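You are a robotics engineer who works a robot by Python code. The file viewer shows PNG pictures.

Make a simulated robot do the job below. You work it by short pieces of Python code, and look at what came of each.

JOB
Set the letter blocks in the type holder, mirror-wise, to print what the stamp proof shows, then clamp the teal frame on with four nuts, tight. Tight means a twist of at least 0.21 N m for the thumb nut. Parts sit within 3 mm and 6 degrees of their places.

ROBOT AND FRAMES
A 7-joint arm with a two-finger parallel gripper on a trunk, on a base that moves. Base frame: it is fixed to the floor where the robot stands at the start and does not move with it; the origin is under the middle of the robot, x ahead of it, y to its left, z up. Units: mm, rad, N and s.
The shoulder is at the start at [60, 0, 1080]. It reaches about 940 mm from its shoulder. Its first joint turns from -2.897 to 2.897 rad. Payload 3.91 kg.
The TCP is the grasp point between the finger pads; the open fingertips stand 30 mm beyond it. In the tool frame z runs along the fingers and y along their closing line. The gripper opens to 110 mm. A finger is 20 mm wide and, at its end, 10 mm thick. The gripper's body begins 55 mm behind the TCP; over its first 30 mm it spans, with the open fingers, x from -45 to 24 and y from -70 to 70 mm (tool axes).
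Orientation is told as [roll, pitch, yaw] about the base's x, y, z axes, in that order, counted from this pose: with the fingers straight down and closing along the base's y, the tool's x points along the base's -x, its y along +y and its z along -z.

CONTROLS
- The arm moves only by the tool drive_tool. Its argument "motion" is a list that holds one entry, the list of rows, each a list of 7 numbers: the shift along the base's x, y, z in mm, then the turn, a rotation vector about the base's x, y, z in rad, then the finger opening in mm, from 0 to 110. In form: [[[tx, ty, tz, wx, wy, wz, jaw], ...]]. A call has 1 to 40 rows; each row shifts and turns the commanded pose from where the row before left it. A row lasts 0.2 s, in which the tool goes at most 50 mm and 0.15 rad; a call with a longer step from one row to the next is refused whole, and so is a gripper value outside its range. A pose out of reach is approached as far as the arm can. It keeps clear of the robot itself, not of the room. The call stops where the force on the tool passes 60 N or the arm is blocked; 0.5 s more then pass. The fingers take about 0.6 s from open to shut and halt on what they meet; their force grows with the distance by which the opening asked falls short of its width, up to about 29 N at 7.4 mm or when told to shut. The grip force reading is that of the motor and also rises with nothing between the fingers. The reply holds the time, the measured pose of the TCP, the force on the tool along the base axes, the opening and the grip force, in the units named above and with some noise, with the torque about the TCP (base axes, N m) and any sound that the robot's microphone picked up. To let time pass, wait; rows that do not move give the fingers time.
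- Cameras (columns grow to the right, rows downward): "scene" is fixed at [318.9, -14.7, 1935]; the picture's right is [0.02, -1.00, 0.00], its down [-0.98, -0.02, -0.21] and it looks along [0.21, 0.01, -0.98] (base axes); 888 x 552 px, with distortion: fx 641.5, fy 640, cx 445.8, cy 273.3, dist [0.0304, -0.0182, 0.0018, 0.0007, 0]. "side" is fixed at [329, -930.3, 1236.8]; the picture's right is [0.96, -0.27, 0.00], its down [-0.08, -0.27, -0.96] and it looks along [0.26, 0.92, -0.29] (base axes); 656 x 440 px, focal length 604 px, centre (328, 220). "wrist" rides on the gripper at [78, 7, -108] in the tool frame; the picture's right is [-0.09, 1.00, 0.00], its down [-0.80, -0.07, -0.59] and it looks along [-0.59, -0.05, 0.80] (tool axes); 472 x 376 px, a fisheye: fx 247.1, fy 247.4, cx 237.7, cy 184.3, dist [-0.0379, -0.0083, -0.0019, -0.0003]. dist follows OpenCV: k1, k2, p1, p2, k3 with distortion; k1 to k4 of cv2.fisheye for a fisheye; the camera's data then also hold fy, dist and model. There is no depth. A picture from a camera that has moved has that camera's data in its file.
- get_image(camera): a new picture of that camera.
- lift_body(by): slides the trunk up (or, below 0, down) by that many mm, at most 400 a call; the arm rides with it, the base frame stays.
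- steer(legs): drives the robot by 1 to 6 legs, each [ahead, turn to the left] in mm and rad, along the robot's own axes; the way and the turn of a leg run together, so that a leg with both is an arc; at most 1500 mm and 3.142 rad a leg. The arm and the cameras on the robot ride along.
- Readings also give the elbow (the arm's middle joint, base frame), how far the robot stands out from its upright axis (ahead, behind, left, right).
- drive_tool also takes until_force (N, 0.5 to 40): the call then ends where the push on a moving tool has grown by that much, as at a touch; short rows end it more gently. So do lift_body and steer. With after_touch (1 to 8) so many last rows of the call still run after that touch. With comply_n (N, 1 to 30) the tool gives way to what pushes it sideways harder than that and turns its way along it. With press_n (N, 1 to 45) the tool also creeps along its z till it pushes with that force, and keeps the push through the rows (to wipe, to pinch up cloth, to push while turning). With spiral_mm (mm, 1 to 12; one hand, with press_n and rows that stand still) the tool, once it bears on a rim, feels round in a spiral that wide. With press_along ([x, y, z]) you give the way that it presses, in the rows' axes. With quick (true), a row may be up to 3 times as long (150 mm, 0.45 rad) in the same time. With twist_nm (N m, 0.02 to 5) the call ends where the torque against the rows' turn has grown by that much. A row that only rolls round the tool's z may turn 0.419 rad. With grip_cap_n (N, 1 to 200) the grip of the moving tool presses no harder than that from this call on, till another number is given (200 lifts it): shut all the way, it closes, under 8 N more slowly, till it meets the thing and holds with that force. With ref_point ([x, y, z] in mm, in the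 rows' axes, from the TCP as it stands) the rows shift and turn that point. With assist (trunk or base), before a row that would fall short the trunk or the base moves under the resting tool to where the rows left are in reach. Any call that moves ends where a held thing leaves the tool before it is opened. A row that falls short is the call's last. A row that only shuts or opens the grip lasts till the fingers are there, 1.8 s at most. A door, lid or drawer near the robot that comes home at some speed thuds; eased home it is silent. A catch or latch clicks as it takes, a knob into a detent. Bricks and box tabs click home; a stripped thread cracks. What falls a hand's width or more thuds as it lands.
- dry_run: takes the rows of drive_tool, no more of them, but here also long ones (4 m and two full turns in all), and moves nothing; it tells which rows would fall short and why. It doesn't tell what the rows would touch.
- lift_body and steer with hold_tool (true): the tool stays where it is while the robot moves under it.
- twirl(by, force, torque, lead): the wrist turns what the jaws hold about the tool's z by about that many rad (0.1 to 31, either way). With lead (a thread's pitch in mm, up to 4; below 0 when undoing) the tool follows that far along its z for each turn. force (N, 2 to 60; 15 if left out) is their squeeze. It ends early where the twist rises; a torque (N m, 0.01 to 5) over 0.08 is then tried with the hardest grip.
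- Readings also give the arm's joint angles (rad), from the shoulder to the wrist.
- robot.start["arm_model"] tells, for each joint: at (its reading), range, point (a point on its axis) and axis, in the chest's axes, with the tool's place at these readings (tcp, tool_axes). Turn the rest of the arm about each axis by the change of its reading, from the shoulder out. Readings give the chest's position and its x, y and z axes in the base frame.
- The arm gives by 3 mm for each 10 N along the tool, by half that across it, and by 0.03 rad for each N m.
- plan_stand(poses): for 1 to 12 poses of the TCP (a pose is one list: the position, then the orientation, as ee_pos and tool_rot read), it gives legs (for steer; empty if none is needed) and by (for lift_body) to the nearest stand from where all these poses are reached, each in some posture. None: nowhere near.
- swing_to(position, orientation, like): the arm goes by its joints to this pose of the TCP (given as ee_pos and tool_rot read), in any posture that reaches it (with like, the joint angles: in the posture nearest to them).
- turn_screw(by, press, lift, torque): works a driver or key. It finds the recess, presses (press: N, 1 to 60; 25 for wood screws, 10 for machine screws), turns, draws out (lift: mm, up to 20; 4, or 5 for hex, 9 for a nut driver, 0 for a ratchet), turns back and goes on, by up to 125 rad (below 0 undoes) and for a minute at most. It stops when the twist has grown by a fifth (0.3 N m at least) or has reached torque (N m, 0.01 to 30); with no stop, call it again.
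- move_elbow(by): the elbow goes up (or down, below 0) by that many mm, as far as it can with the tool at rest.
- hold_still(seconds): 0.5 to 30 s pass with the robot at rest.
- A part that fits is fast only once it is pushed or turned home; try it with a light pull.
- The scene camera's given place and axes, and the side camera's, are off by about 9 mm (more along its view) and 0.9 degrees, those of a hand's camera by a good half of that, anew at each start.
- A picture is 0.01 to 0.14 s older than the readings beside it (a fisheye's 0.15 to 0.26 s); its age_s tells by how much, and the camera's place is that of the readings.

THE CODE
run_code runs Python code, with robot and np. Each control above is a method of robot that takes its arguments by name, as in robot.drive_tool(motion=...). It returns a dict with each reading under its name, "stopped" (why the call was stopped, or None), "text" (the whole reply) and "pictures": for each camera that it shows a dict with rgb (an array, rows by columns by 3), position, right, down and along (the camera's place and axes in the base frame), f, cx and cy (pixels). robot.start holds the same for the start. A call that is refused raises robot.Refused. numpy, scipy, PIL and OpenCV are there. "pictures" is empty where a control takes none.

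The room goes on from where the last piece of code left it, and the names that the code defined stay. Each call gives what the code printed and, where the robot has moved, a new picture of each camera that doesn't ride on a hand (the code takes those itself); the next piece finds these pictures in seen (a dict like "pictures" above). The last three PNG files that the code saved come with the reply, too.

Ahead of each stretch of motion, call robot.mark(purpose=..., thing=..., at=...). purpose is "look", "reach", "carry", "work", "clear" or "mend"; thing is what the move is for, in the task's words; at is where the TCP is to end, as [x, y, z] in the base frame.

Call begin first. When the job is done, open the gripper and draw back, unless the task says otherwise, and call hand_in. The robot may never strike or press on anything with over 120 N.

Request:
begin()

```text
The code runs in /workdir/runs/start0.
clock: 0.0
ee_pos: [388.7, -193.2, 1196.8]
tool_rot: [-0.001, 0.001, 0.0]
contact_force: [-0.6, -0.3, 0.0]
ft_torque: [-0.02, -0.01, 0.01]
finger_gap: 109.9
grip_force: 0.0
joint angles: [0.492, -0.009, -0.04, 1.855, -0.002, 1.295, -0.532]
elbow: [90.3, -17.1, 1462.7]
trunk travel left (down, up): [-525.0, 85.0]
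robot x, y, heading: [2.7, 0.6, 0.002]
stands out: [442.0, 250.0, 258.0, 264.0]
chest position: [1.6, 0.3, 1080.4]
chest axes: [[1.0, 0.0, 0.0], [0.0, 1.0, 0.0], [0.0, 0.0, 1.0]]
at 0 s; pictures: scene, side
```

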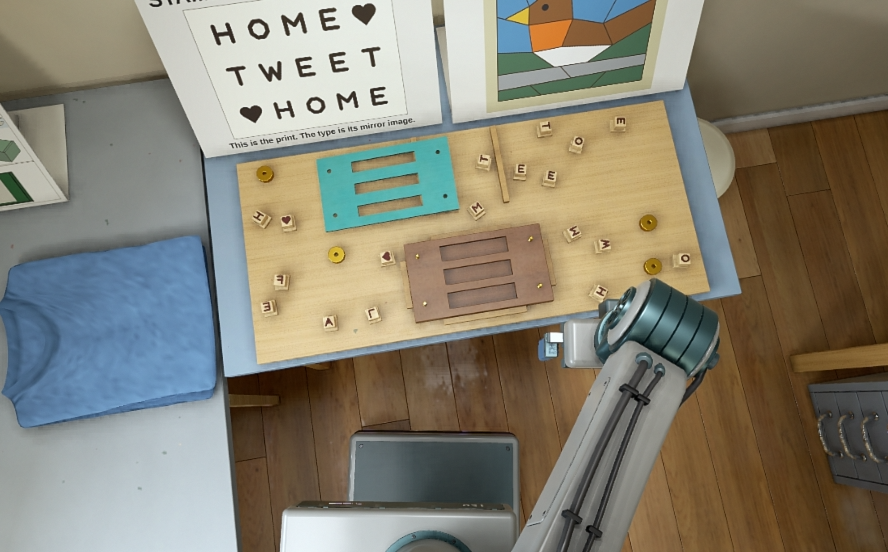

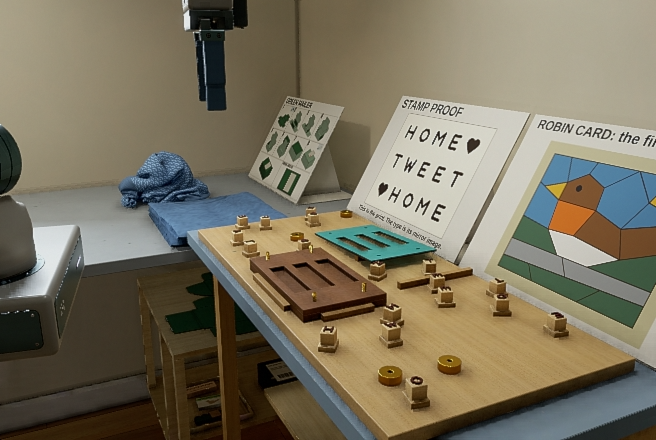

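```python
import cv2, json
from PIL import Image
st=robot.start
print(st.keys())
for k,v in st.items():
    if k not in('pictures','text'): print(k,v)
for k,p in st['pictures'].items():
    print(k,{a:(b if a!='rgb' else b.shape) for a,b in p.items()})
def crop(img,x0,y0,x1,y1,s,name):
    im=cv2.resize(img[y0:y1,x0:x1],None,fx=s,fy=s,interpolation=cv2.INTER_CUBIC)
    Image.fromarray(im).save(name)
sc=st['pictures']['scene']['rgb']; sd=st['pictures']['side']['rgb']
crop(sc,220,120,480,370,5,'a.png')
crop(sc,460,90,720,340,5,'b.png')
crop(sd,190,190,600,430,3.5,'c.png')
```

```text
dict_keys(['stopped', 'text', 'clock', 'ee_pos', 'tool_rot', 'contact_force', 'ft_torque', 'finger_gap', 'grip_force', 'joint angles', 'elbow', 'trunk travel left (down, up)', 'robot x, y, heading', 'stands out', 'chest position', 'chest axes', 'pictures', 'arm_model'])
stopped None
clock 0.0
ee_pos [388.7, -193.2, 1196.8]
tool_rot [-0.001, 0.001, 0.0]
contact_force [-0.6, -0.3, 0.0]
ft_torque [-0.02, -0.01, 0.01]
finger_gap 109.9
grip_force 0.0
joint angles [0.492, -0.009, -0.04, 1.855, -0.002, 1.295, -0.532]
elbow [90.3, -17.1, 1462.7]
trunk travel left (down, up) [-525.0, 85.0]
robot x, y, heading [2.7, 0.6, 0.002]
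stands out [442.0, 250.0, 258.0, 264.0]
chest position [1.6, 0.3, 1080.4]
chest axes [[1.0, 0.0, 0.0], [0.0, 1.0, 0.0], [0.0, 0.0, 1.0]]
arm_model {'at': [0.49166, -0.00908, -0.03962, 1.85598, -0.00227, 1.29573, -0.53163], 'range': [[-2.86234, 2.86234], [-1.46608, 2.05949], [-2.56563, 2.56563], [0.03491, 2.56563], [-2.86234, 2.86234], [-2.00713, 2.00713], [-3.00197, 3.00197]], 'point': [[60.0, 0.0, -159.9], [60.0, 0.0, 0.1], [59.1, 0.5, 114.1], [89.5, -17.6, 380.4], [191.3, -77.4, 386.2], [388.8, -193.4, 321.3], [388.6, -193.5, 251.3]], 'axis': [[0.0, 0.0, -1.0], [0.4721, 0.8815, 0.0], [-0.008, 0.0042, 1.0], [0.5067, 0.8621, 0.0004], [0.8295, -0.4874, -0.2726], [0.5062, 0.8624, -0.0017], [-0.0019, -0.0009, -1.0]], 'slides': [False, False, False, False, False, False, False], 'tcp': [388.4, -193.6, 116.3], 'tool_axes': [[-1.0, -0.0008, 0.0019], [-0.0008, 1.0, -0.0009], [-0.0019, -0.0009, -1.0]]}
scene {'position': array([ 318.9,  -14.7, 1935. ]), 'right': array([ 0.0239, -0.9997,  0.    ]), 'down': array([-0.977 , -0.0234, -0.2121]), 'along': array([ 0.212 ,  0.0051, -0.9772]), 'f': 641.5, 'cx': 445.8, 'cy': 273.3, 'fy': 640.0, 'dist': array([ 0.0304, -0.0182,  0.0018,  0.0007,  0.    ]), 'model': 'radial', 'age_s': 0.032, 'rgb': (552, 888, 3)}
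wrist {'position': array([ 310.5, -186.9, 1304.9]), 'right': array([ 0.0876,  0.9962, -0.0012]), 'down': array([ 0.8025, -0.0698,  0.5925]), 'along': array([ 0.5902, -0.0528, -0.8056]), 'f': 247.1, 'cx': 237.7, 'cy': 184.3, 'fy': 247.4, 'dist': array([-0.0379, -0.0083, -0.0019, -0.0003]), 'model': 'fisheye', 'age_s': 0.215, 'rgb': (376, 472, 3)}
side {'position': array([ 329. , -930.3, 1236.8]), 'right': array([ 0.9636, -0.2674,  0.    ]), 'down': array([-0.0763, -0.2749, -0.9584]), 'along': array([ 0.2563,  0.9235, -0.2853]), 'f': 604.4, 'cx': 328.0, 'cy': 220.0, 'age_s': 0.048, 'rgb': (440, 656, 3)}
at 0 s; pictures: a.png, b.png, c.png
```

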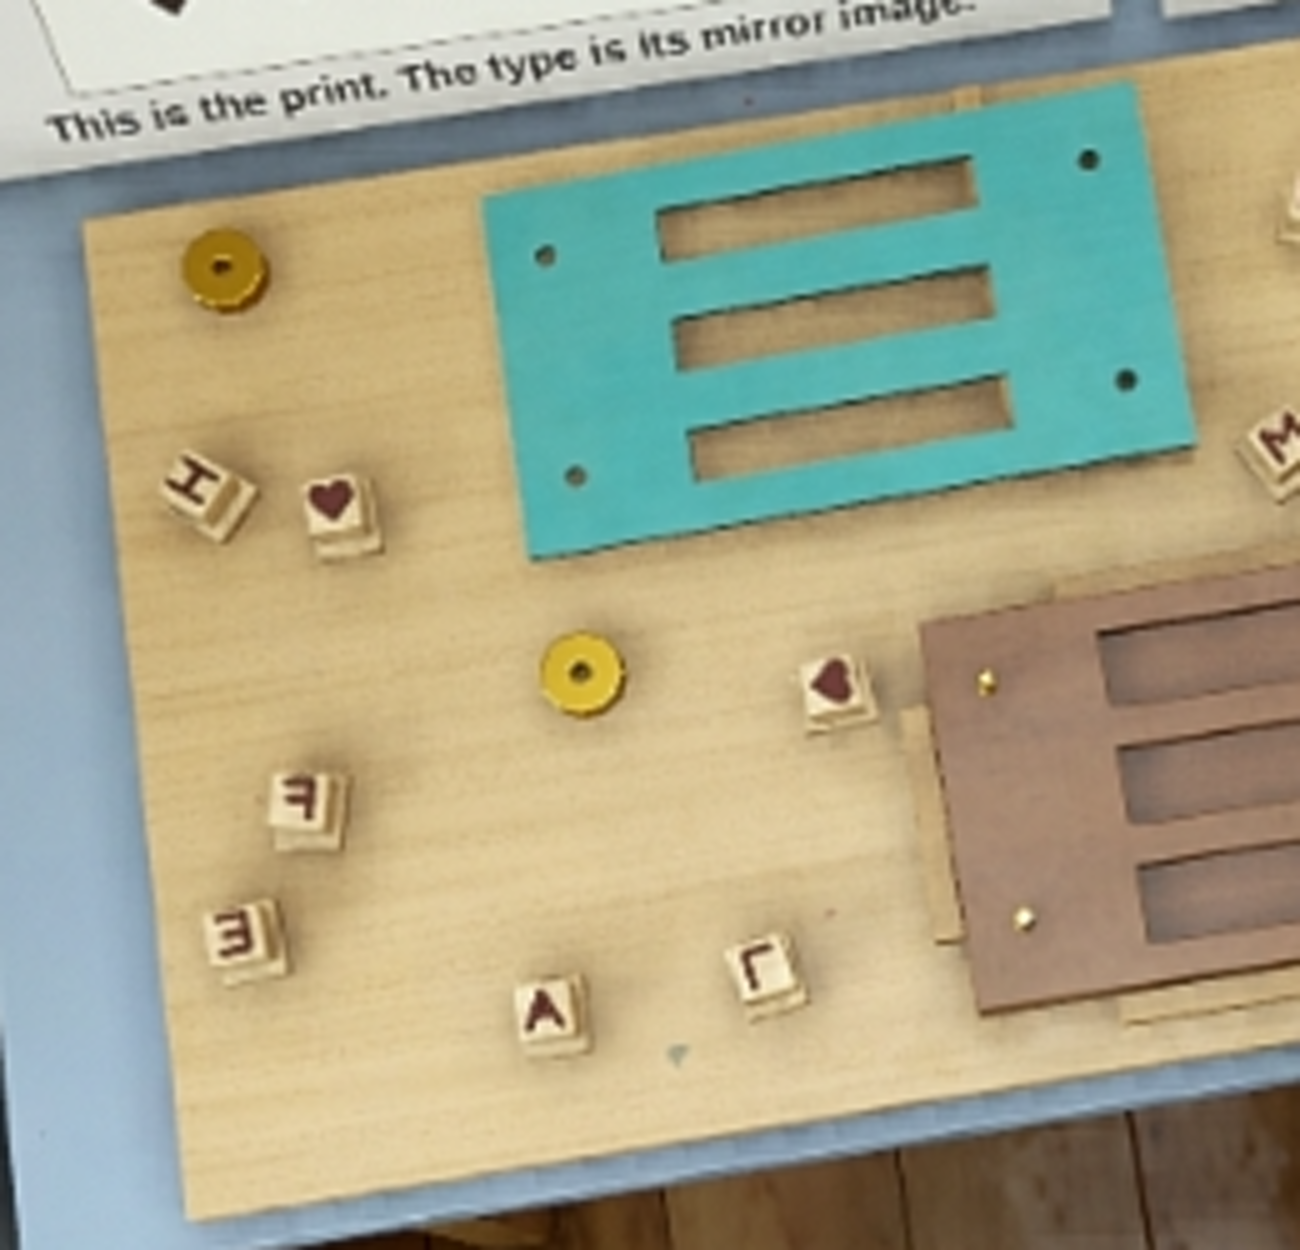

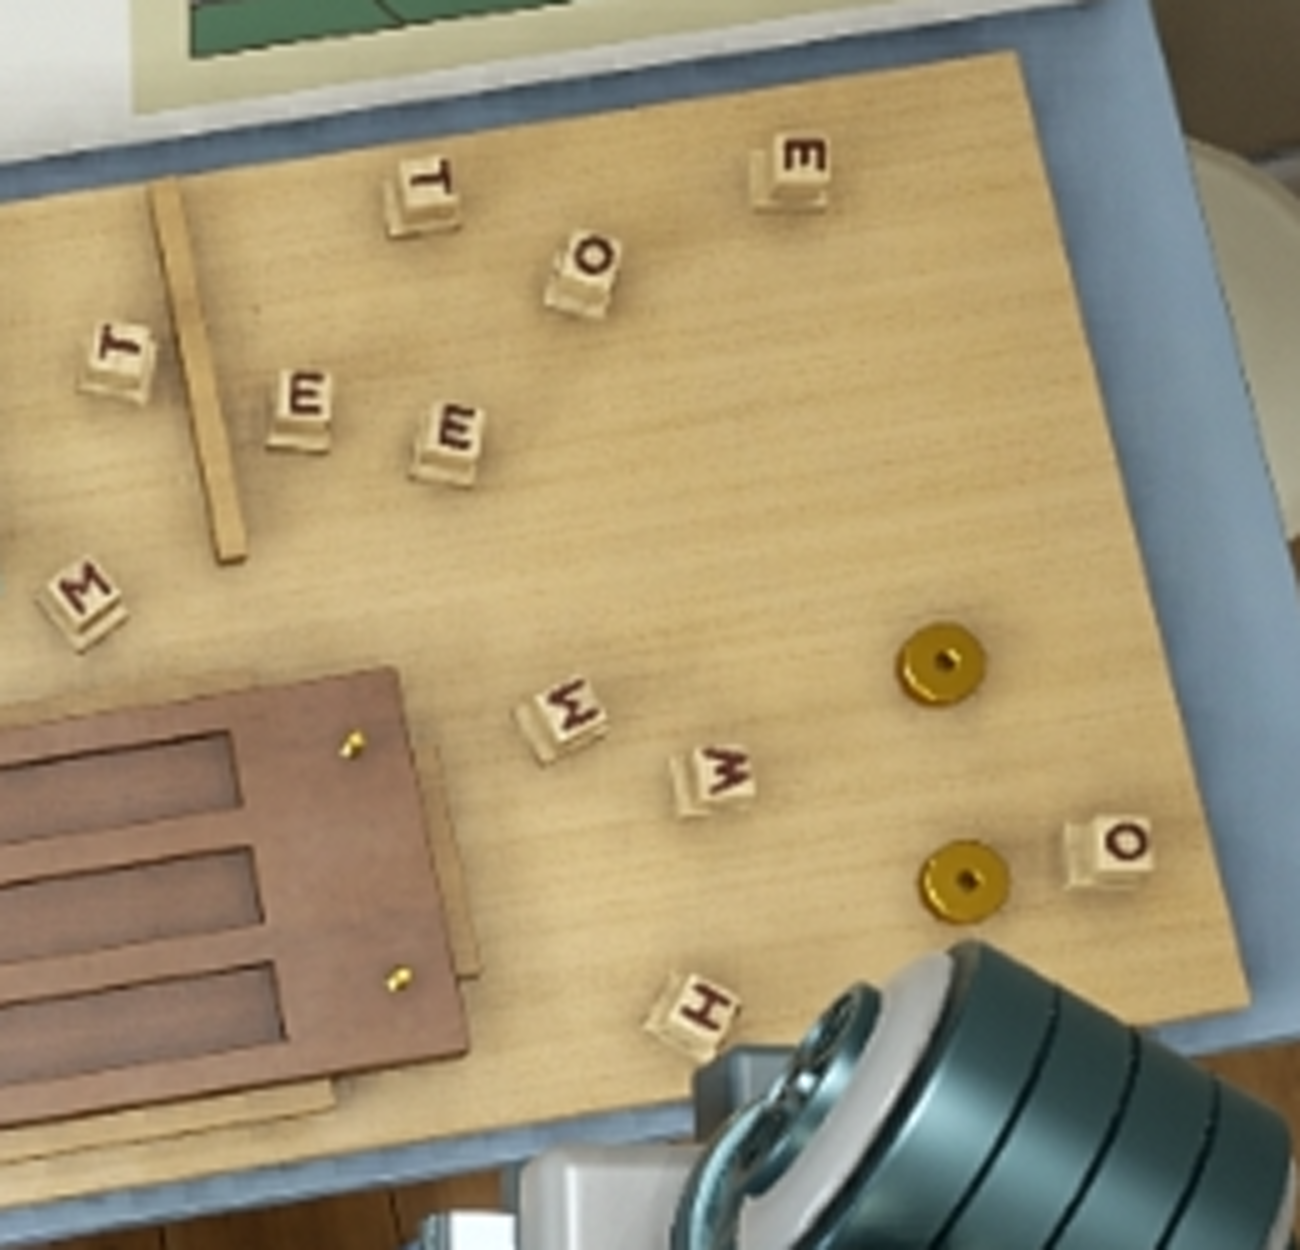

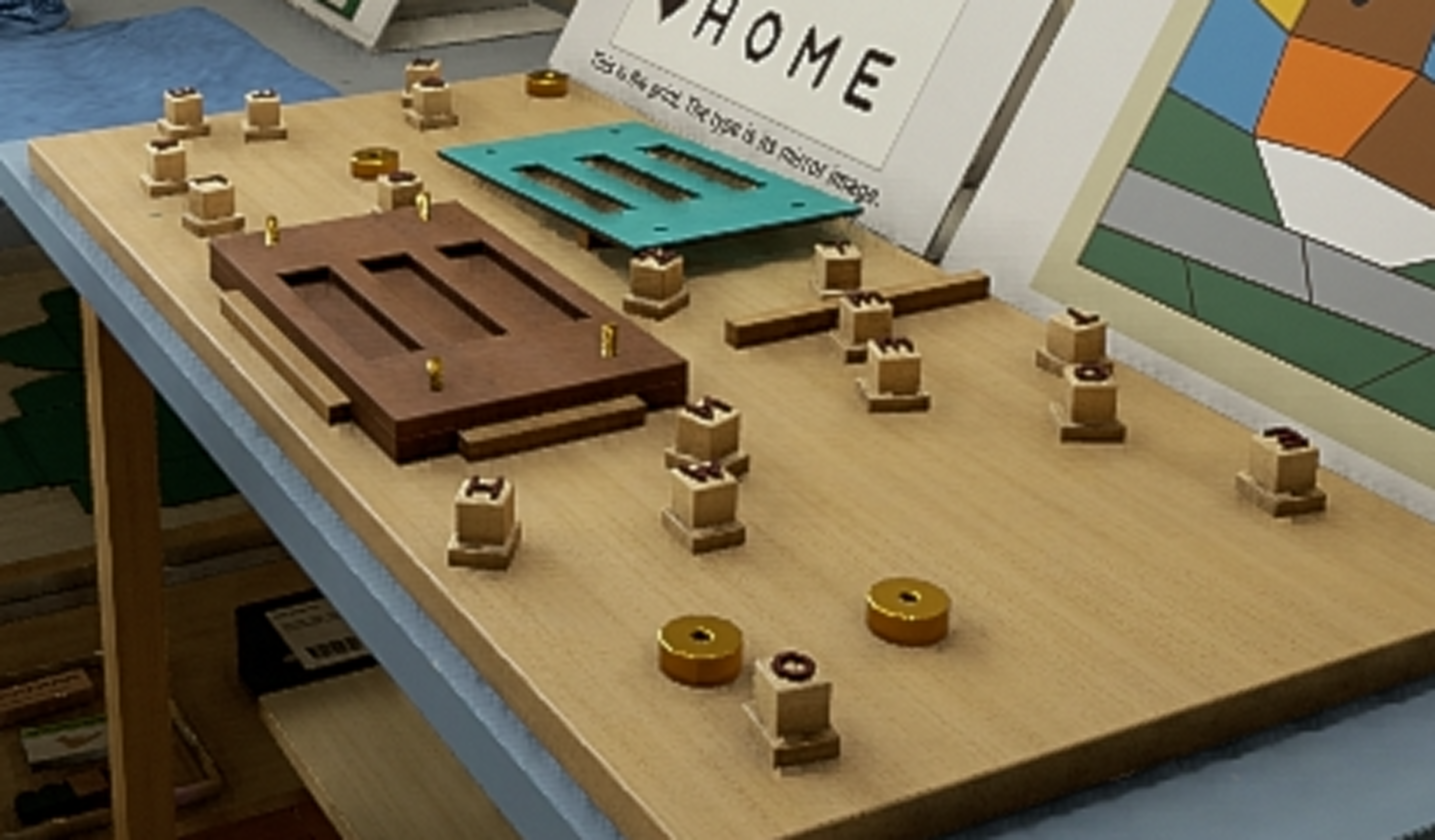

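```python
def grab(cam,n=8):
    acc=None
    for i in range(n):
        r=robot.get_image(camera=cam); p=r['pictures'][cam]
        acc=p['rgb'].astype(np.float32) if acc is None else acc+p['rgb']
    p=dict(p); p['rgb']=np.clip(acc/n+0.5,0,255).astype(np.uint8); p['f32']=acc/n
    return p
S0=grab('scene',12); D0=grab('side',12); W0=grab('wrist',8)
print(robot.get_image(camera='wrist')['text'])
def crop(img,x0,y0,x1,y1,s,name):
    im=cv2.resize(img[y0:y1,x0:x1],None,fx=s,fy=s,interpolation=cv2.INTER_LANCZOS4)
    Image.fromarray(im).save(name)
crop(W0['rgb'],0,0,472,376,3,'a.png')
crop(D0['rgb'],230,200,490,340,6,'b.png')
crop(S0['rgb'],300,120,580,340,5,'c.png')
```

```text
taken
at 0 s; pictures: a.png, b.png, c.png
```

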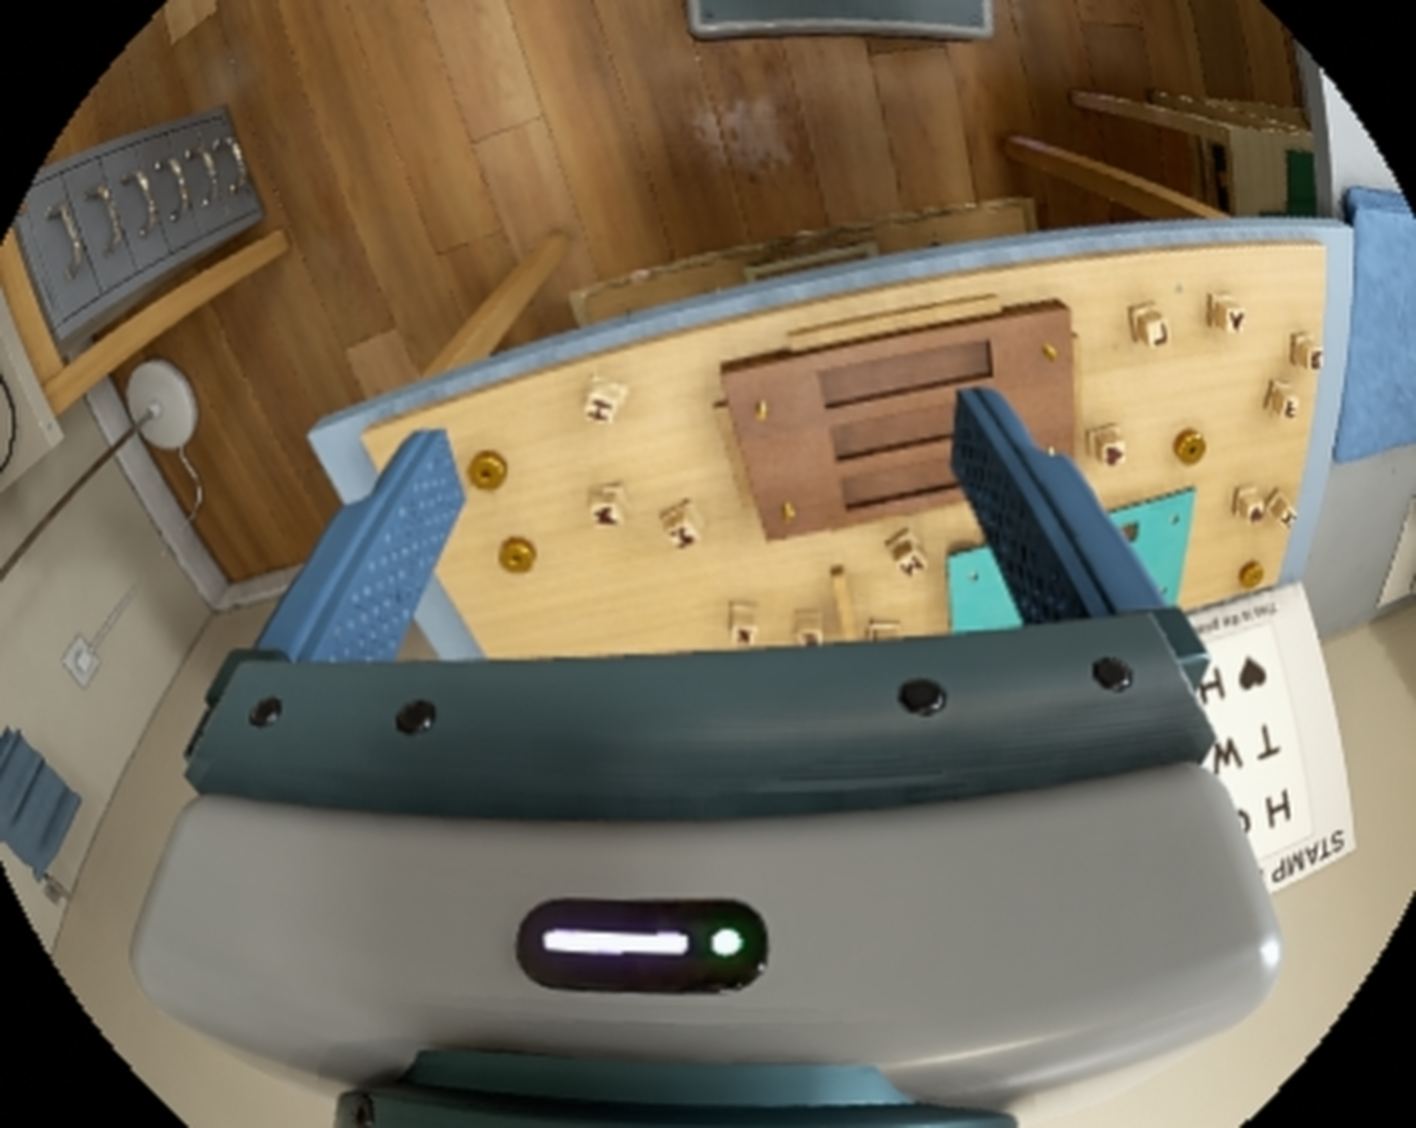

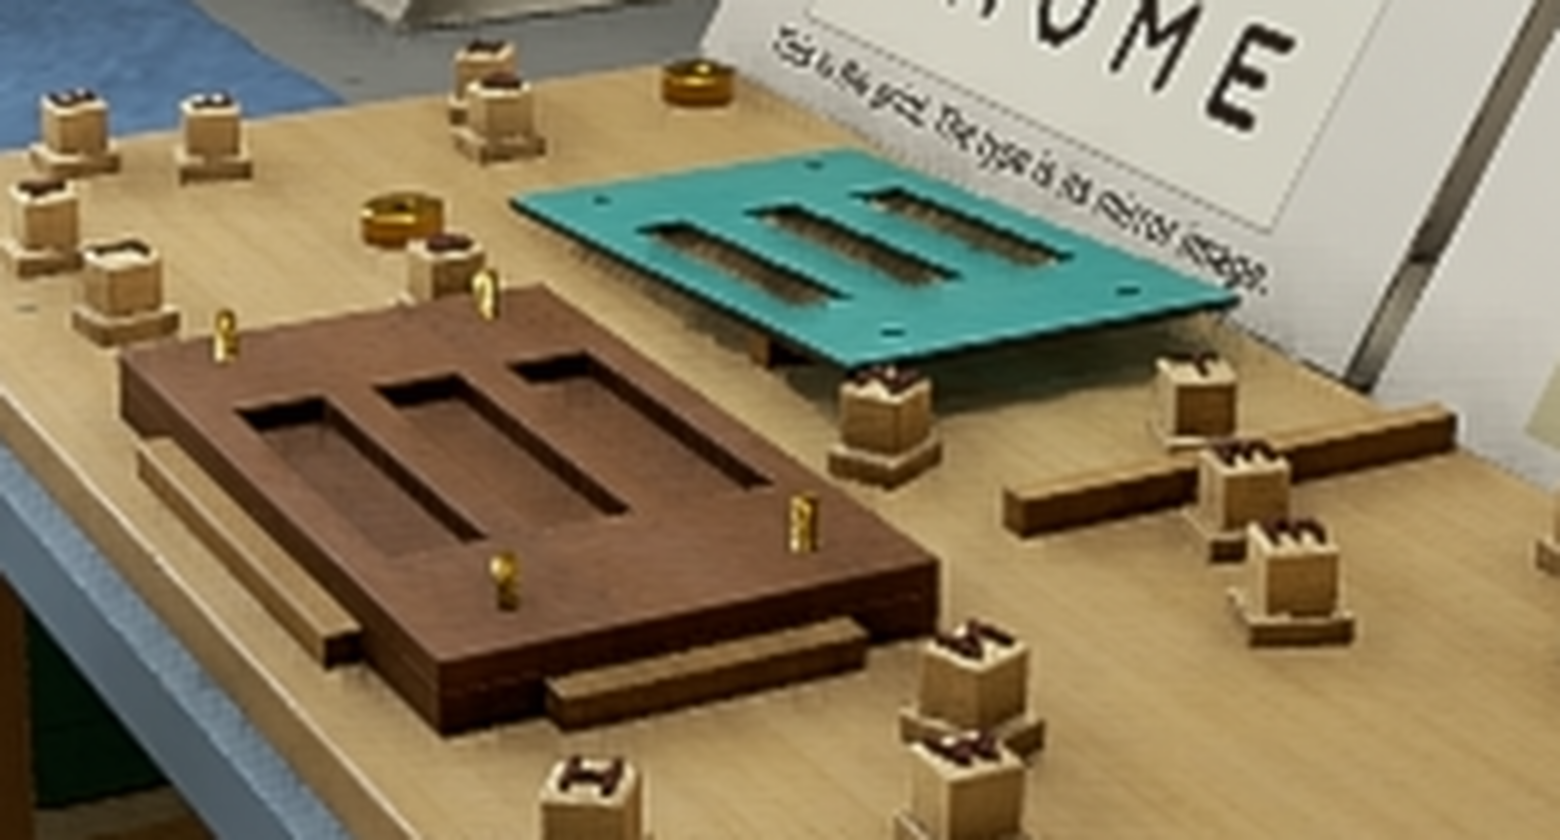

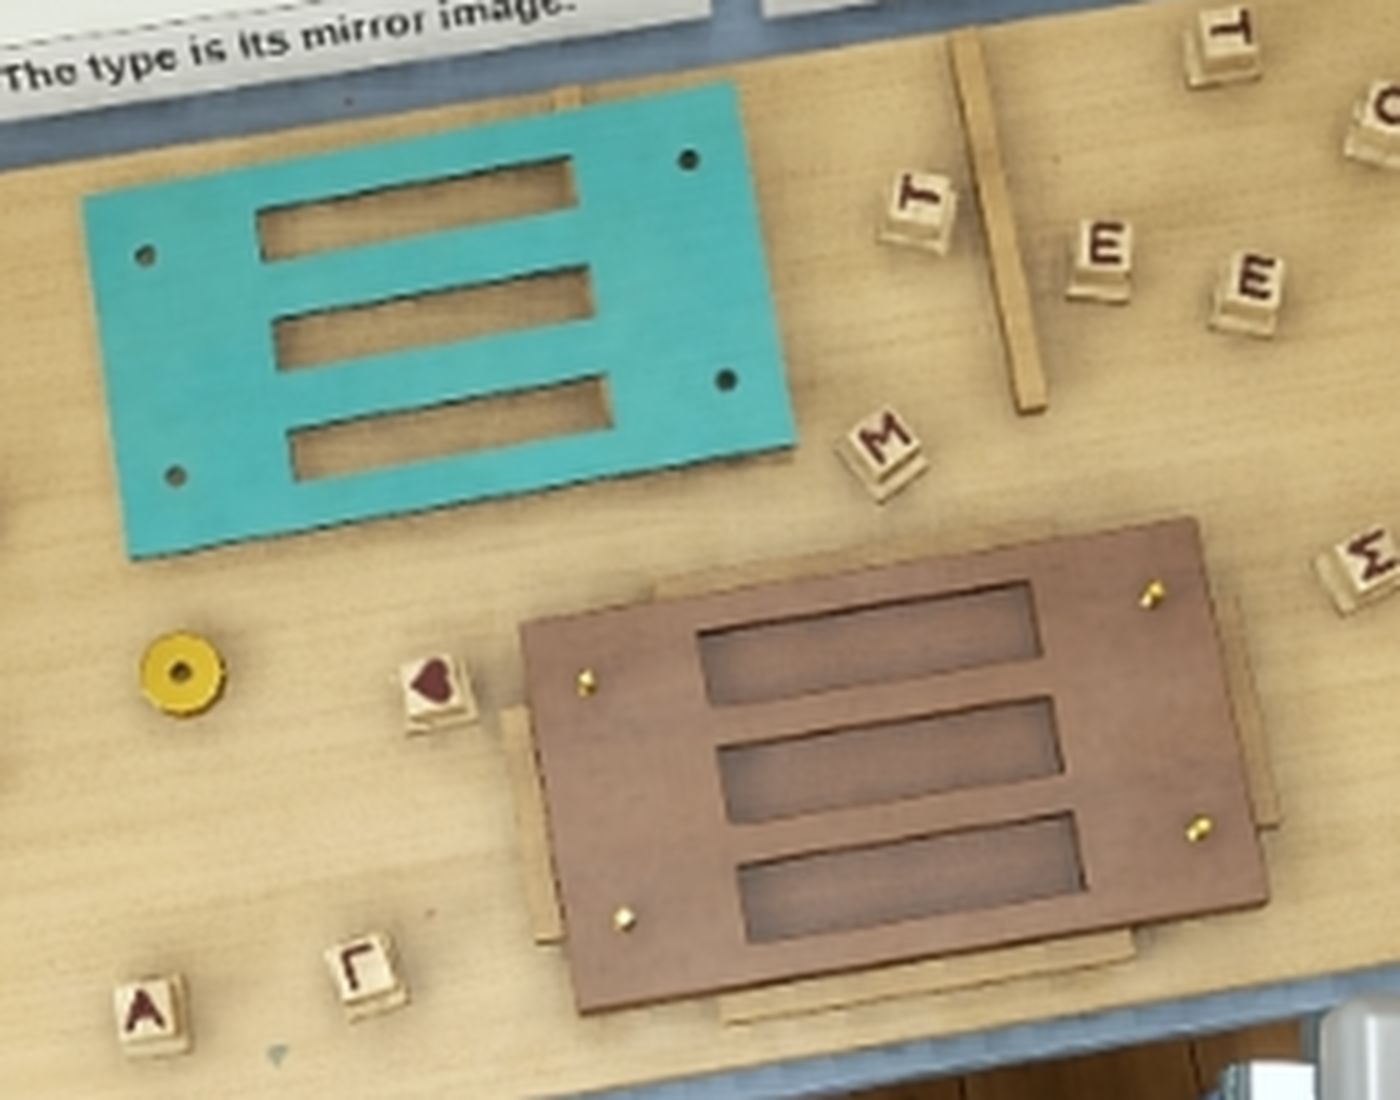

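```python
from scipy.optimize import least_squares
from scipy.spatial.transform import Rotation as Rot
def camR(p): return np.array([p['right'],p['down'],p['along']],float)
def proj(p,X):
    X=np.atleast_2d(np.array(X,float)); R=camR(p)
    c=(X-p['position'])@R.T
    fx=p['f']; fy=p.get('fy',fx); m=p.get('model')
    if m=='fisheye':
        r=np.hypot(c[:,0],c[:,1]); th=np.arctan2(r,c[:,2]); k=p['dist']
        td=th*(1+k[0]*th**2+k[1]*th**4+k[2]*th**6+k[3]*th**8)
        s=td/np.maximum(r,1e-9); x=c[:,0]*s; y=c[:,1]*s
    else:
        x=c[:,0]/c[:,2]; y=c[:,1]/c[:,2]
        if m=='radial':
            k1,k2,p1,p2,k3=p['dist']; r2=x*x+y*y; d=1+k1*r2+k2*r2**2+k3*r2**3
            x,y=x*d+2*p1*x*y+p2*(r2+2*x*x), y*d+p1*(r2+2*y*y)+2*p2*x*y
    return np.stack([fx*x+p['cx'],fy*y+p['cy']],1)
def ray(p,uv):
    uv=np.atleast_2d(np.array(uv,float)); fx=p['f']; fy=p.get('fy',fx); m=p.get('model')
    x=(uv[:,0]-p['cx'])/fx; y=(uv[:,1]-p['cy'])/fy
    if m=='fisheye':
        td=np.hypot(x,y); th=td.copy(); k=p['dist']
        for i in range(20): th=td/(1+k[0]*th**2+k[1]*th**4+k[2]*th**6+k[3]*th**8)
        s=np.sin(th)/np.maximum(td,1e-9); c=np.stack([x*s,y*s,np.cos(th)],1)
    else:
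        if m=='radial':
            k1,k2,p1,p2,k3=p['dist']; x0,y0=x.copy(),y.copy()
            for i in range(20):
                r2=x*x+y*y; d=1+k1*r2+k2*r2**2+k3*r2**3
                x,y=(x0-2*p1*x*y-p2*(r2+2*x*x))/d,(y0-p1*(r2+2*y*y)-2*p2*x*y)/d
        c=np.stack([x,y,np.ones_like(x)],1)
    d=c@camR(p); return d/np.linalg.norm(d,axis=1,keepdims=True)
def onz(p,uv,z):
    d=ray(p,uv); t=(z-p['position'][2])/d[:,2]; return p['position']+d*t[:,None]
def tri(obs):
    A=np.zeros((3,3));b=np.zeros(3)
    for p,uv in obs:
        d=ray(p,uv)[0]; M=np.eye(3)-np.outer(d,d); A+=M; b+=M@p['position']
    X=np.linalg.solve(A,b); return X,[np.round(proj(p,X)[0]-uv,1) for p,uv in obs]
def U(x,y,x0,y0,s): return np.array([x0+(x+.5)/s-.5,y0+(y+.5)/s-.5])
s_=lambda x,y:U(x,y,300,120,5); d_=lambda x,y:U(x,y,230,200,6); w_=lambda x,y:U(x,y,0,0,3)
P={'hNL':[(S0,s_(580,1012)),(D0,d_(121,355)),(W0,w_(1071,309))],
'hNR':[(S0,s_(1268,900)),(D0,d_(441,662)),(W0,w_(722,374))],
'hFR':[(S0,s_(1196,516)),(D0,d_(938,560)),(W0,w_(766,541))],
'hFL':[(S0,s_(520,623)),(D0,d_(541,285))],
'fNL':[(S0,s_(130,557)),(D0,d_(510,200)),(W0,w_(1196,489))],
'fNR':[(S0,s_(797,443)),(D0,d_(848,364)),(W0,w_(948,555))],
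'fFR':[(S0,s_(735,81)),(D0,d_(1241,297))],
'fFL':[(S0,s_(83,197)),(D0,d_(850,147))],
'oNL':[(S0,s_(176,475)),(D0,d_(601,201)),(W0,w_(1175,519))],
'oNR':[(S0,s_(726,380)),(D0,d_(892,331)),(W0,w_(974,576))],
'oFR':[(S0,s_(688,159)),(D0,d_(1128,290))],
'oFL':[(S0,s_(146,255)),(D0,d_(814,164))],
'nut2':[(S0,s_(181,672)),(D0,d_(402,205)),(W0,w_(1191,448))],
}
for k,o in P.items():
    X,e=tri(o); print(k,X.round(1),e)
    if len(o)==3: print('    ',tri(o[:2])[0].round(1),tri(o[1:])[0].round(1),tri(o[::2])[0].round(1))
```

```text
hNL [458.   36.8 876.8] [array([1.2, 3.9]), array([-0.7,  2. ]), array([1.8, 4.4])]
     [461.8  39.  879.7] [453.2  30.1 881.1] [462.4  42.3 852.3]
hNR [ 497.6 -192.8  880. ] [array([2.3, 5.7]), array([-0.5,  2.6]), array([3.2, 5.7])]
     [ 503.1 -188.2  882. ] [ 491.  -198.1  883.8] [ 521.3 -201.6  795.5]
hFR [ 629.2 -170.3  878.9] [array([2.4, 6.4]), array([1.1, 3.4]), array([3.6, 5.3])]
     [ 634.5 -164.5  882.7] [ 618.9 -177.7  884.2] [ 660.2 -175.7  814.7]
hFL [593.1  64.2 880.6] [array([-0.4,  2. ]), array([ 1.9, -0.5])]
fNL [616.  200.  857.7] [array([0.9, 4. ]), array([0.7, 2.2]), array([1.7, 3.2])]
     [618.3 201.5 862.7] [607.3 187.3 864.4] [625.8 209.  834.4]
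fNR [654.5 -32.7 876.9] [array([1.9, 5.5]), array([0.9, 3.4]), array([3. , 4.8])]
     [658.4 -28.2 882.3] [643.7 -42.6 883.2] [677.3 -27.8 831.4]
fFR [791.   -3.4 881.8] [array([-0.8,  2.5]), array([ 2.5, -0.9])]
fFL [749.6 226.6 863.8] [array([-0.6,  2.3]), array([ 1.9, -0.6])]
oNL [644.9 185.1 859.2] [array([1.2, 4.5]), array([1.3, 2.4]), array([2. , 3.2])]
     [647.  187.2 864.6] [634.4 170.8 866.8] [657.7 194.9 832.6]
oNR [677.3  -7.8 875.8] [array([1.9, 5.3]), array([1.2, 3.3]), array([3. , 4.4])]
     [680.8  -3.3 881.4] [665.8 -18.7 882.6] [700.2  -1.9 833.2]
oFR [761.5  12.3 881.4] [array([-0.7,  2.5]), array([ 2.4, -0.9])]
oFL [727.5 202.4 866.5] [array([-0.5,  2.2]), array([ 1.9, -0.6])]
nut2 [572.9 177.5 865.7] [array([1.4, 4.3]), array([0.4, 2.8]), array([2.2, 3.9])]
     [575.9 179.8 871.2] [563.9 162.7 873.7] [582.6 187.7 838. ]
at 0 s; pictures: none, as the robot has not moved
```

```python
a_=lambda x,y:U(x,y,220,120,5); b_=lambda x,y:U(x,y,460,90,5); c_=lambda x,y:U(x,y,190,190,3.5)
Q={'bNL':[(S0,a_(188,1222)),(D0,c_(28,141))],
 'bFL':[(S0,a_(82,220)),(D0,d_(705,57))],
 'bNR':[(S0,b_(1250,1003)),(W0,w_(361,431))],
 'H1':[(S0,a_(192,482)),(D0,d_(486,47))],
 'Hrt1':[(S0,a_(331,500)),(D0,d_(500,80))],
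 'F':[(S0,a_(299,797)),(D0,d_(210,99))],
 'E1':[(S0,a_(233,933)),(D0,d_(72,96))],
 'A':[(S0,a_(543,1010)),(D0,d_(42,186))],
 'L':[(S0,a_(760,965)),(D0,d_(118,248))],
 'Hrt2':[(S0,a_(832,681)),(D0,d_(448,241))],
 'M1':[(S0,b_(86,588)),(D0,d_(885,378))],
 'T1':[(S0,b_(121,343)),(D0,d_(1196,361))],
 'E2':[(S0,b_(307,393)),(D0,d_(1247,450))],
 'E3':[(S0,b_(457,426)),(D0,d_(1295,529))],
 'T2':[(S0,b_(432,178)),(D0,c_(1078,316))],
 'O1':[(S0,b_(593,256)),(D0,c_(1091,372))],
 'E4':[(S0,b_(804,154)),(D0,c_(1286,437))],
 'M2':[(S0,b_(572,704)),(D0,c_(708,406))],
 'W':[(S0,b_(728,770)),(D0,c_(704,470))],
 'H2':[(S0,b_(706,1007)),(D0,c_(485,485))],
 'O2':[(S0,b_(1127,842)),(D0,c_(793,664))],
 'n1':[(S0,a_(222,266)),(D0,d_(699,70))],
 'n2':[(S0,a_(581,672)),(D0,d_(402,205))],
 'n3':[(S0,b_(945,660)),(D0,c_(909,597))],
 'n4':[(S0,b_(968,880)),(D0,c_(700,636))],
 'proofBR':[(S0,(441,124)),(D0,(456,263))],
 'robinBL':[(S0,(453,123)),(D0,(459,264))],
}
for k,o in Q.items():
    X,e=tri(o); print(k,X.round(1),e)
crop(S0['rgb'],120,0,760,400,2.2,'a.png')
crop(D0['rgb'],0,0,656,440,2.2,'b.png')
```

```text
bNL [389.6 300.8 857.4] [array([-0.1,  0.7]), array([ 0.5, -0.1])]
bFL [739.6 369.  859.2] [array([-0.5,  2.1]), array([ 1.6, -0.5])]
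bNR [ 540.  -494.5  792. ] [array([5.6, 4.2]), array([4. , 1.8])]
H1 [636.9 313.6 885. ] [array([-0.3,  1.4]), array([ 1.1, -0.3])]
Hrt1 [630.7 265.6 886.2] [array([-0.4,  1.7]), array([ 1.4, -0.4])]
F [527.4 268.1 886.3] [array([-0.3,  1.6]), array([ 1.3, -0.3])]
E1 [481.6 286.2 885.8] [array([-0.2,  1.4]), array([ 1.1, -0.2])]
A [458.  182.2 886.6] [array([-0.2,  1.4]), array([ 1.2, -0.2])]
L [473.3 111.7 887.5] [array([-0.3,  2.2]), array([ 2. , -0.4])]
Hrt2 [570.8  92.4 887.3] [array([-0.3,  1.8]), array([ 1.7, -0.4])]
M1 [658.5 -58.4 889.1] [array([-0.6,  2.4]), array([ 2.5, -0.8])]
T1 [746.7 -68.7 889.5] [array([-0.9,  2.9]), array([ 2.9, -1.1])]
E2 [ 730.7 -133.3  889.4] [array([-0.8,  2.4]), array([ 2.7, -1. ])]
E3 [ 719.4 -184.7  889.7] [array([-0.9,  2.6]), array([ 3. , -1.1])]
T2 [ 811.  -176.4  889.2] [array([-1.2,  2.8]), array([ 3.3, -1.3])]
O1 [ 783.4 -232.3  889.5] [array([-1.1,  2.5]), array([ 3.1, -1.2])]
E4 [ 822.8 -306.   889.6] [array([-1.3,  2.7]), array([ 3.7, -1.5])]
M2 [ 620.7 -222.7  889.7] [array([-0.7,  2.6]), array([ 3.2, -1. ])]
W [ 598.9 -274.5  889.8] [array([-0.7,  2.6]), array([ 3.4, -1. ])]
H2 [ 517.8 -265.4  889.8] [array([-0.4,  2.4]), array([ 3.1, -0.8])]
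O2 [ 577.  -405.9  890.1] [array([-0.8,  2.6]), array([ 4.1, -1.3])]
n1 [719.9 314.7 870.1] [array([-0.4,  1.9]), array([ 1.4, -0.4])]
n2 [575.9 179.8 871.2] [array([-0.3,  1.8]), array([ 1.5, -0.4])]
n3 [ 643.5 -353.1  874.3] [array([-1. ,  2.8]), array([ 4. , -1.3])]
n4 [ 566.1 -357.9  874.2] [array([-0.7,  2.8]), array([ 4.1, -1.2])]
proofBR [833.5   6.9 846.2] [array([-0.3,  0.7]), array([ 0.7, -0.3])]
robinBL [830.4 -14.4 853.1] [array([-0.6,  1.8]), array([ 1.9, -0.7])]
at 0 s; pictures: a.png, b.png
```

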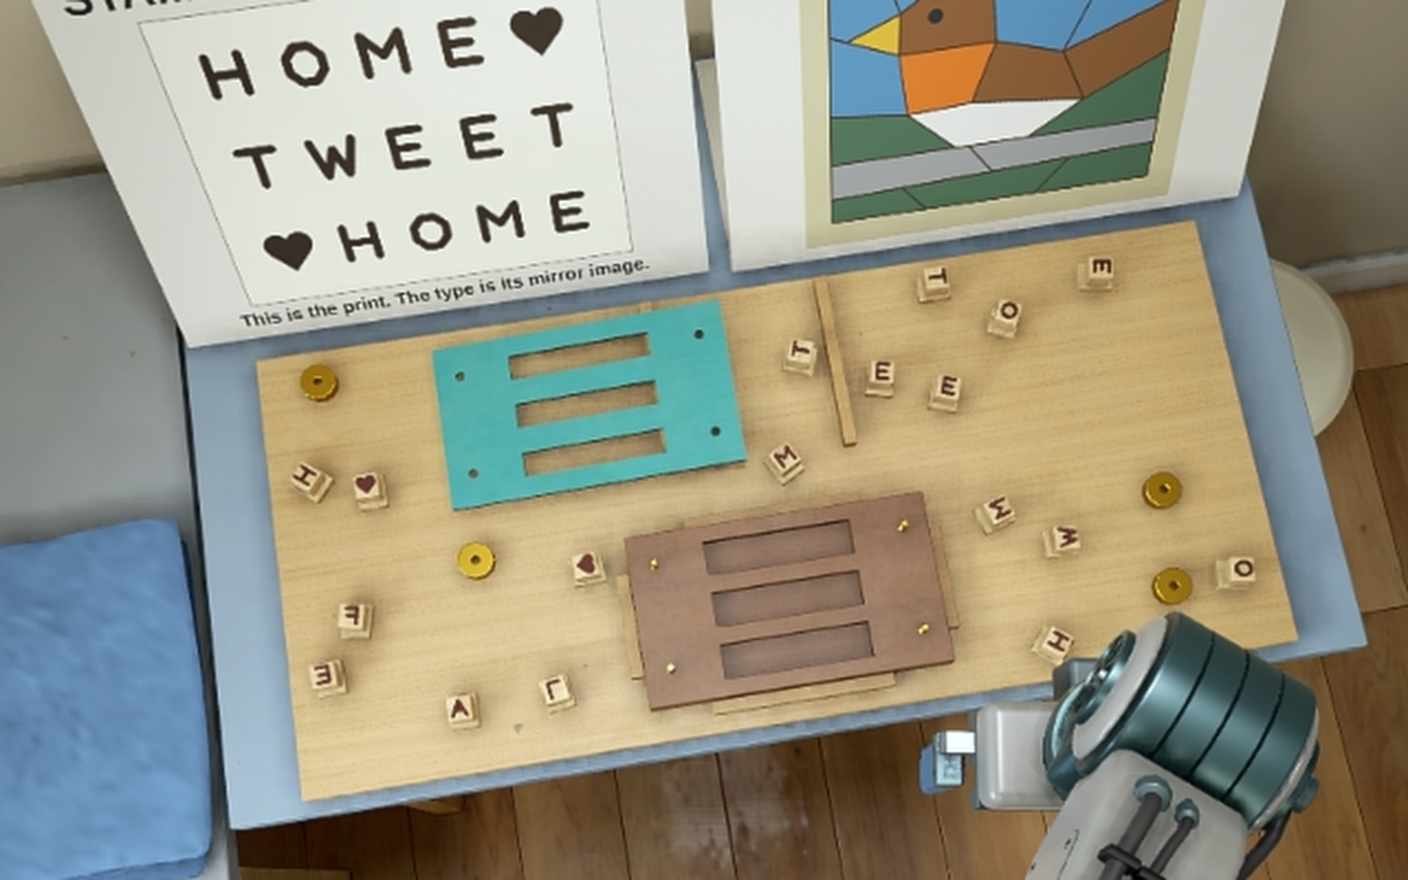

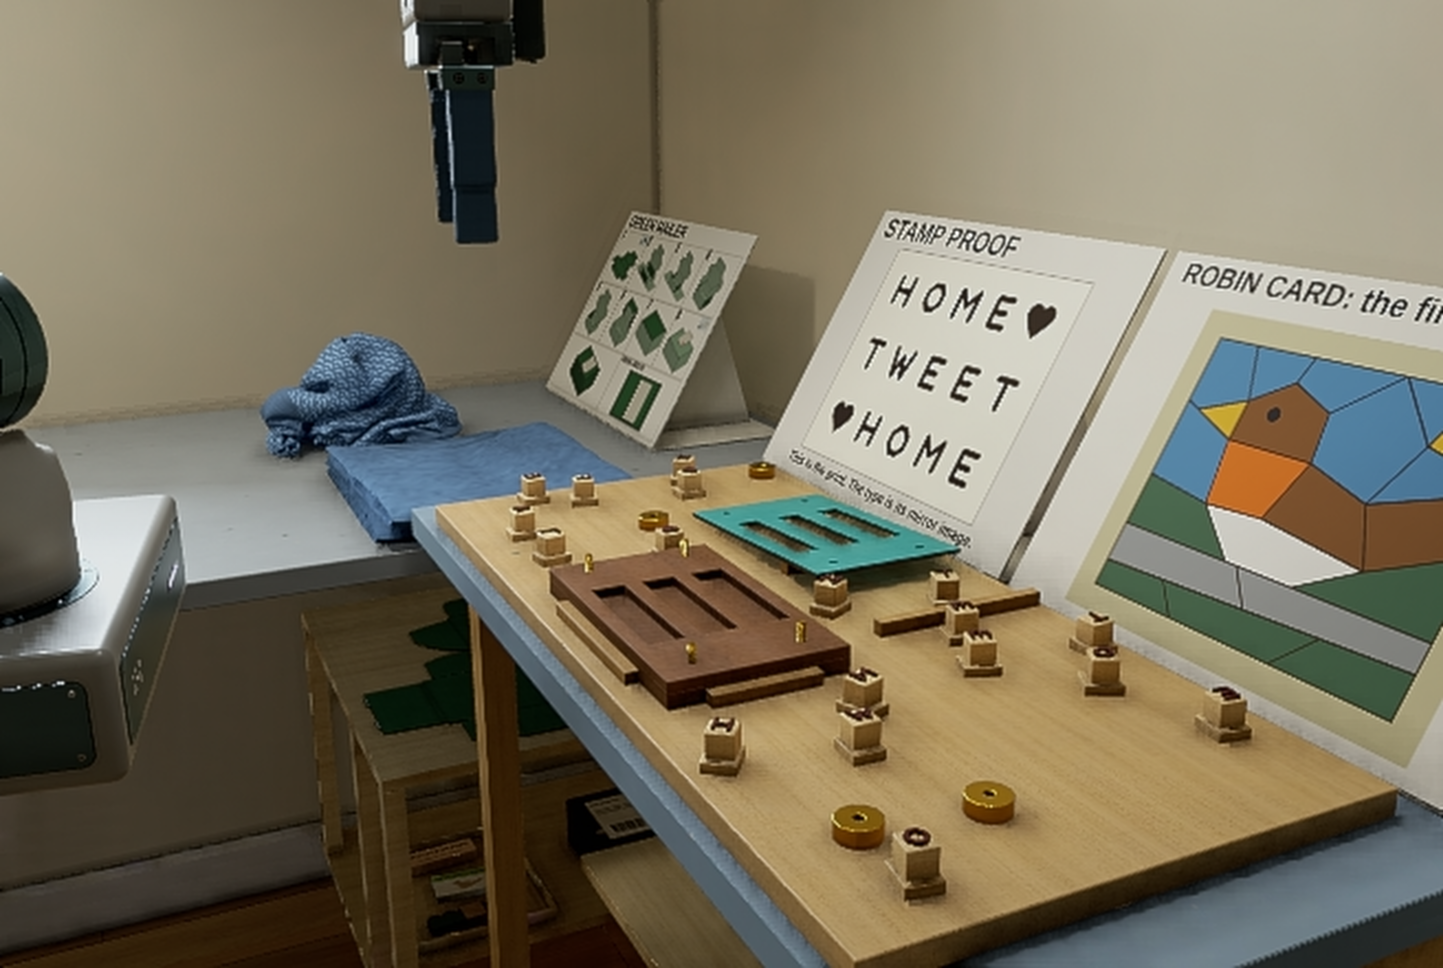

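```python
def adj(p,x):
    q=dict(p); R=camR(p)@Rot.from_rotvec(x[3:6]).as_matrix().T
    q['right'],q['down'],q['along']=R; q['position']=p['position']+x[:3]; return q
ALL={**P,**{k:v for k,v in Q.items() if k not in('proofBR','robinBL')}}
ALL.pop('nut2')
for k,uv in dict(H2=(600,410),W=(605,515),M2=(682,537),M1=(909,565),L=(1156,335),A=(1236,321),Hrt2=(1113,455),n4=(487,470),n3=(516,556),n2=(1191,448),n1=(1252,575),Hrt1=(1255,510)).items():
    ALL[k]=ALL[k]+[(W0,w_(*uv))]
ALL['bNL']=ALL['bNL']+[(W0,w_(1325,244))]
names=list(ALL); X0=np.array([tri(ALL[k][:2])[0] for k in names])
letters=['H1','Hrt1','F','E1','A','L','Hrt2','M1','T1','E2','E3','T2','O1','E4','M2','W','H2','O2']
groups=[letters,['n1','n2','n3','n4'],['hNL','hNR','hFR','hFL'],['bNL','bFL','bNR']]
def res(x):
    cams={id(S0):adj(S0,x[0:6]),id(D0):adj(D0,x[6:12]),id(W0):adj(W0,x[12:18])}
    X=x[18:].reshape(-1,3); r=[]
    for k,Xi in zip(names,X):
        for p,uv in ALL[k]: r+=list((proj(cams[id(p)],Xi)[0]-uv)/0.4)
    for g in groups:
        z=np.array([X[names.index(k),2] for k in g]); r+=list((z-z.mean())/0.2)
    r+=list(x[0:3]/6)+list(x[3:6]/0.009)+list(x[6:9]/6)+list(x[9:12]/0.009)+list(x[12:15]/3)+list(x[15:18]/0.005)
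    return np.array(r)
sol=least_squares(res,np.r_[np.zeros(18),X0.ravel()],x_scale='jac',loss='soft_l1')
print(sol.cost,sol.x[:18].round(4).reshape(3,6))
XP=dict(zip(names,sol.x[18:].reshape(-1,3)))
for k in names: print(k,XP[k].round(1))
Sa=adj(S0,sol.x[:6]); Da=adj(D0,sol.x[6:12]); Wa=adj(W0,sol.x[12:18])
def rect(p,c,z,half,res=0.1,ang=0,img=None):
    # top view: picture up = direction ang, left = ang+90
    hx,hy=(half,half) if np.isscalar(half) else half
    a=np.arange(hx,-hx,-res)-res/2; b=np.arange(hy,-hy,-res)-res/2
    A,B=np.meshgrid(a,b,indexing='ij'); ca,sa=np.cos(ang),np.sin(ang)
    X=np.stack([c[0]+A*ca-B*sa,c[1]+A*sa+B*ca,np.full_like(A,z)],-1)
    uv=proj(p,X.reshape(-1,3)).reshape(A.shape+(2,)).astype(np.float32)
    return cv2.remap(p['rgb'] if img is None else img,uv[...,0],uv[...,1],cv2.INTER_CUBIC)
tiles=[]
for k in letters:
    t=rect(Sa,XP[k],XP[k][2],20,0.16).copy(); cv2.putText(t,k,(3,20),0,0.7,(0,0,255),2); tiles.append(t)
Image.fromarray(np.vstack([np.hstack(tiles[i:i+6]) for i in (0,6,12)])).save('a.png')
print('fingertip side px',proj(Da,[[388.7,-193.2-60,1166.8],[388.7,-193.2+60,1166.8]]))
```

```text
35.47514564022774 [[ 2.2651e+00 -2.8900e-01 -9.9530e+00 -8.4000e-03  1.1300e-02 -8.1000e-03]
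 [-4.3274e+00 -6.5911e+00  1.3620e+00  3.0000e-03  3.0000e-03 -7.0000e-04]
 [ 3.4980e-01  1.2849e+00  1.0045e+00 -3.4000e-03 -2.1100e-02  7.9000e-03]]
hNL [453.7  28.  886.2]
hNR [ 493.8 -196.8  886.2]
hFR [ 623.5 -174.8  886.3]
hFL [582.8  51.1 886.2]
fNL [607.7 185.4 869.9]
fNR [647.  -40.3 886.9]
fFR [777.4 -17.6 886.5]
fFL [736.5 208.2 870.5]
oNL [636.1 171.  871.6]
oNR [669.1 -16.1 886.3]
oFR [748.5  -1.9 886.3]
oFL [714.9 184.8 873. ]
bNL [382.4 284.7 865.9]
bFL [727.  347.6 865.9]
bNR [ 517.1 -461.8  865.9]
H1 [625.6 294.2 893.2]
Hrt1 [619.7 247.8 893.2]
F [518.6 251.6 893.2]
E1 [473.5 269.7 893.2]
A [450.2 168.4 893.2]
L [465.6  98.8 893.2]
Hrt2 [560.9  78.9 893.2]
M1 [647.4 -70.4 893.2]
T1 [734.2 -81.3 893.2]
E2 [ 718.3 -145.   893.2]
E3 [ 707.1 -195.7  893.2]
T2 [ 796.9 -188.6  893.2]
O1 [ 769.8 -243.6  893.2]
E4 [ 808.3 -317.1  893.2]
M2 [ 609.8 -232.4  893.2]
W [ 588.1 -283.5  893.2]
H2 [ 508.2 -273.6  893.2]
O2 [ 566.1 -413.9  893.2]
n1 [707.1 294.5 877.3]
n2 [565.9 164.5 877.3]
n3 [ 631.6 -362.1  877.3]
n4 [ 555.1 -365.9  877.3]
fingertip side px [[218.30093495 109.15939449]
 [208.96450857  99.62194633]]
at 0 s; pictures: a.png
```

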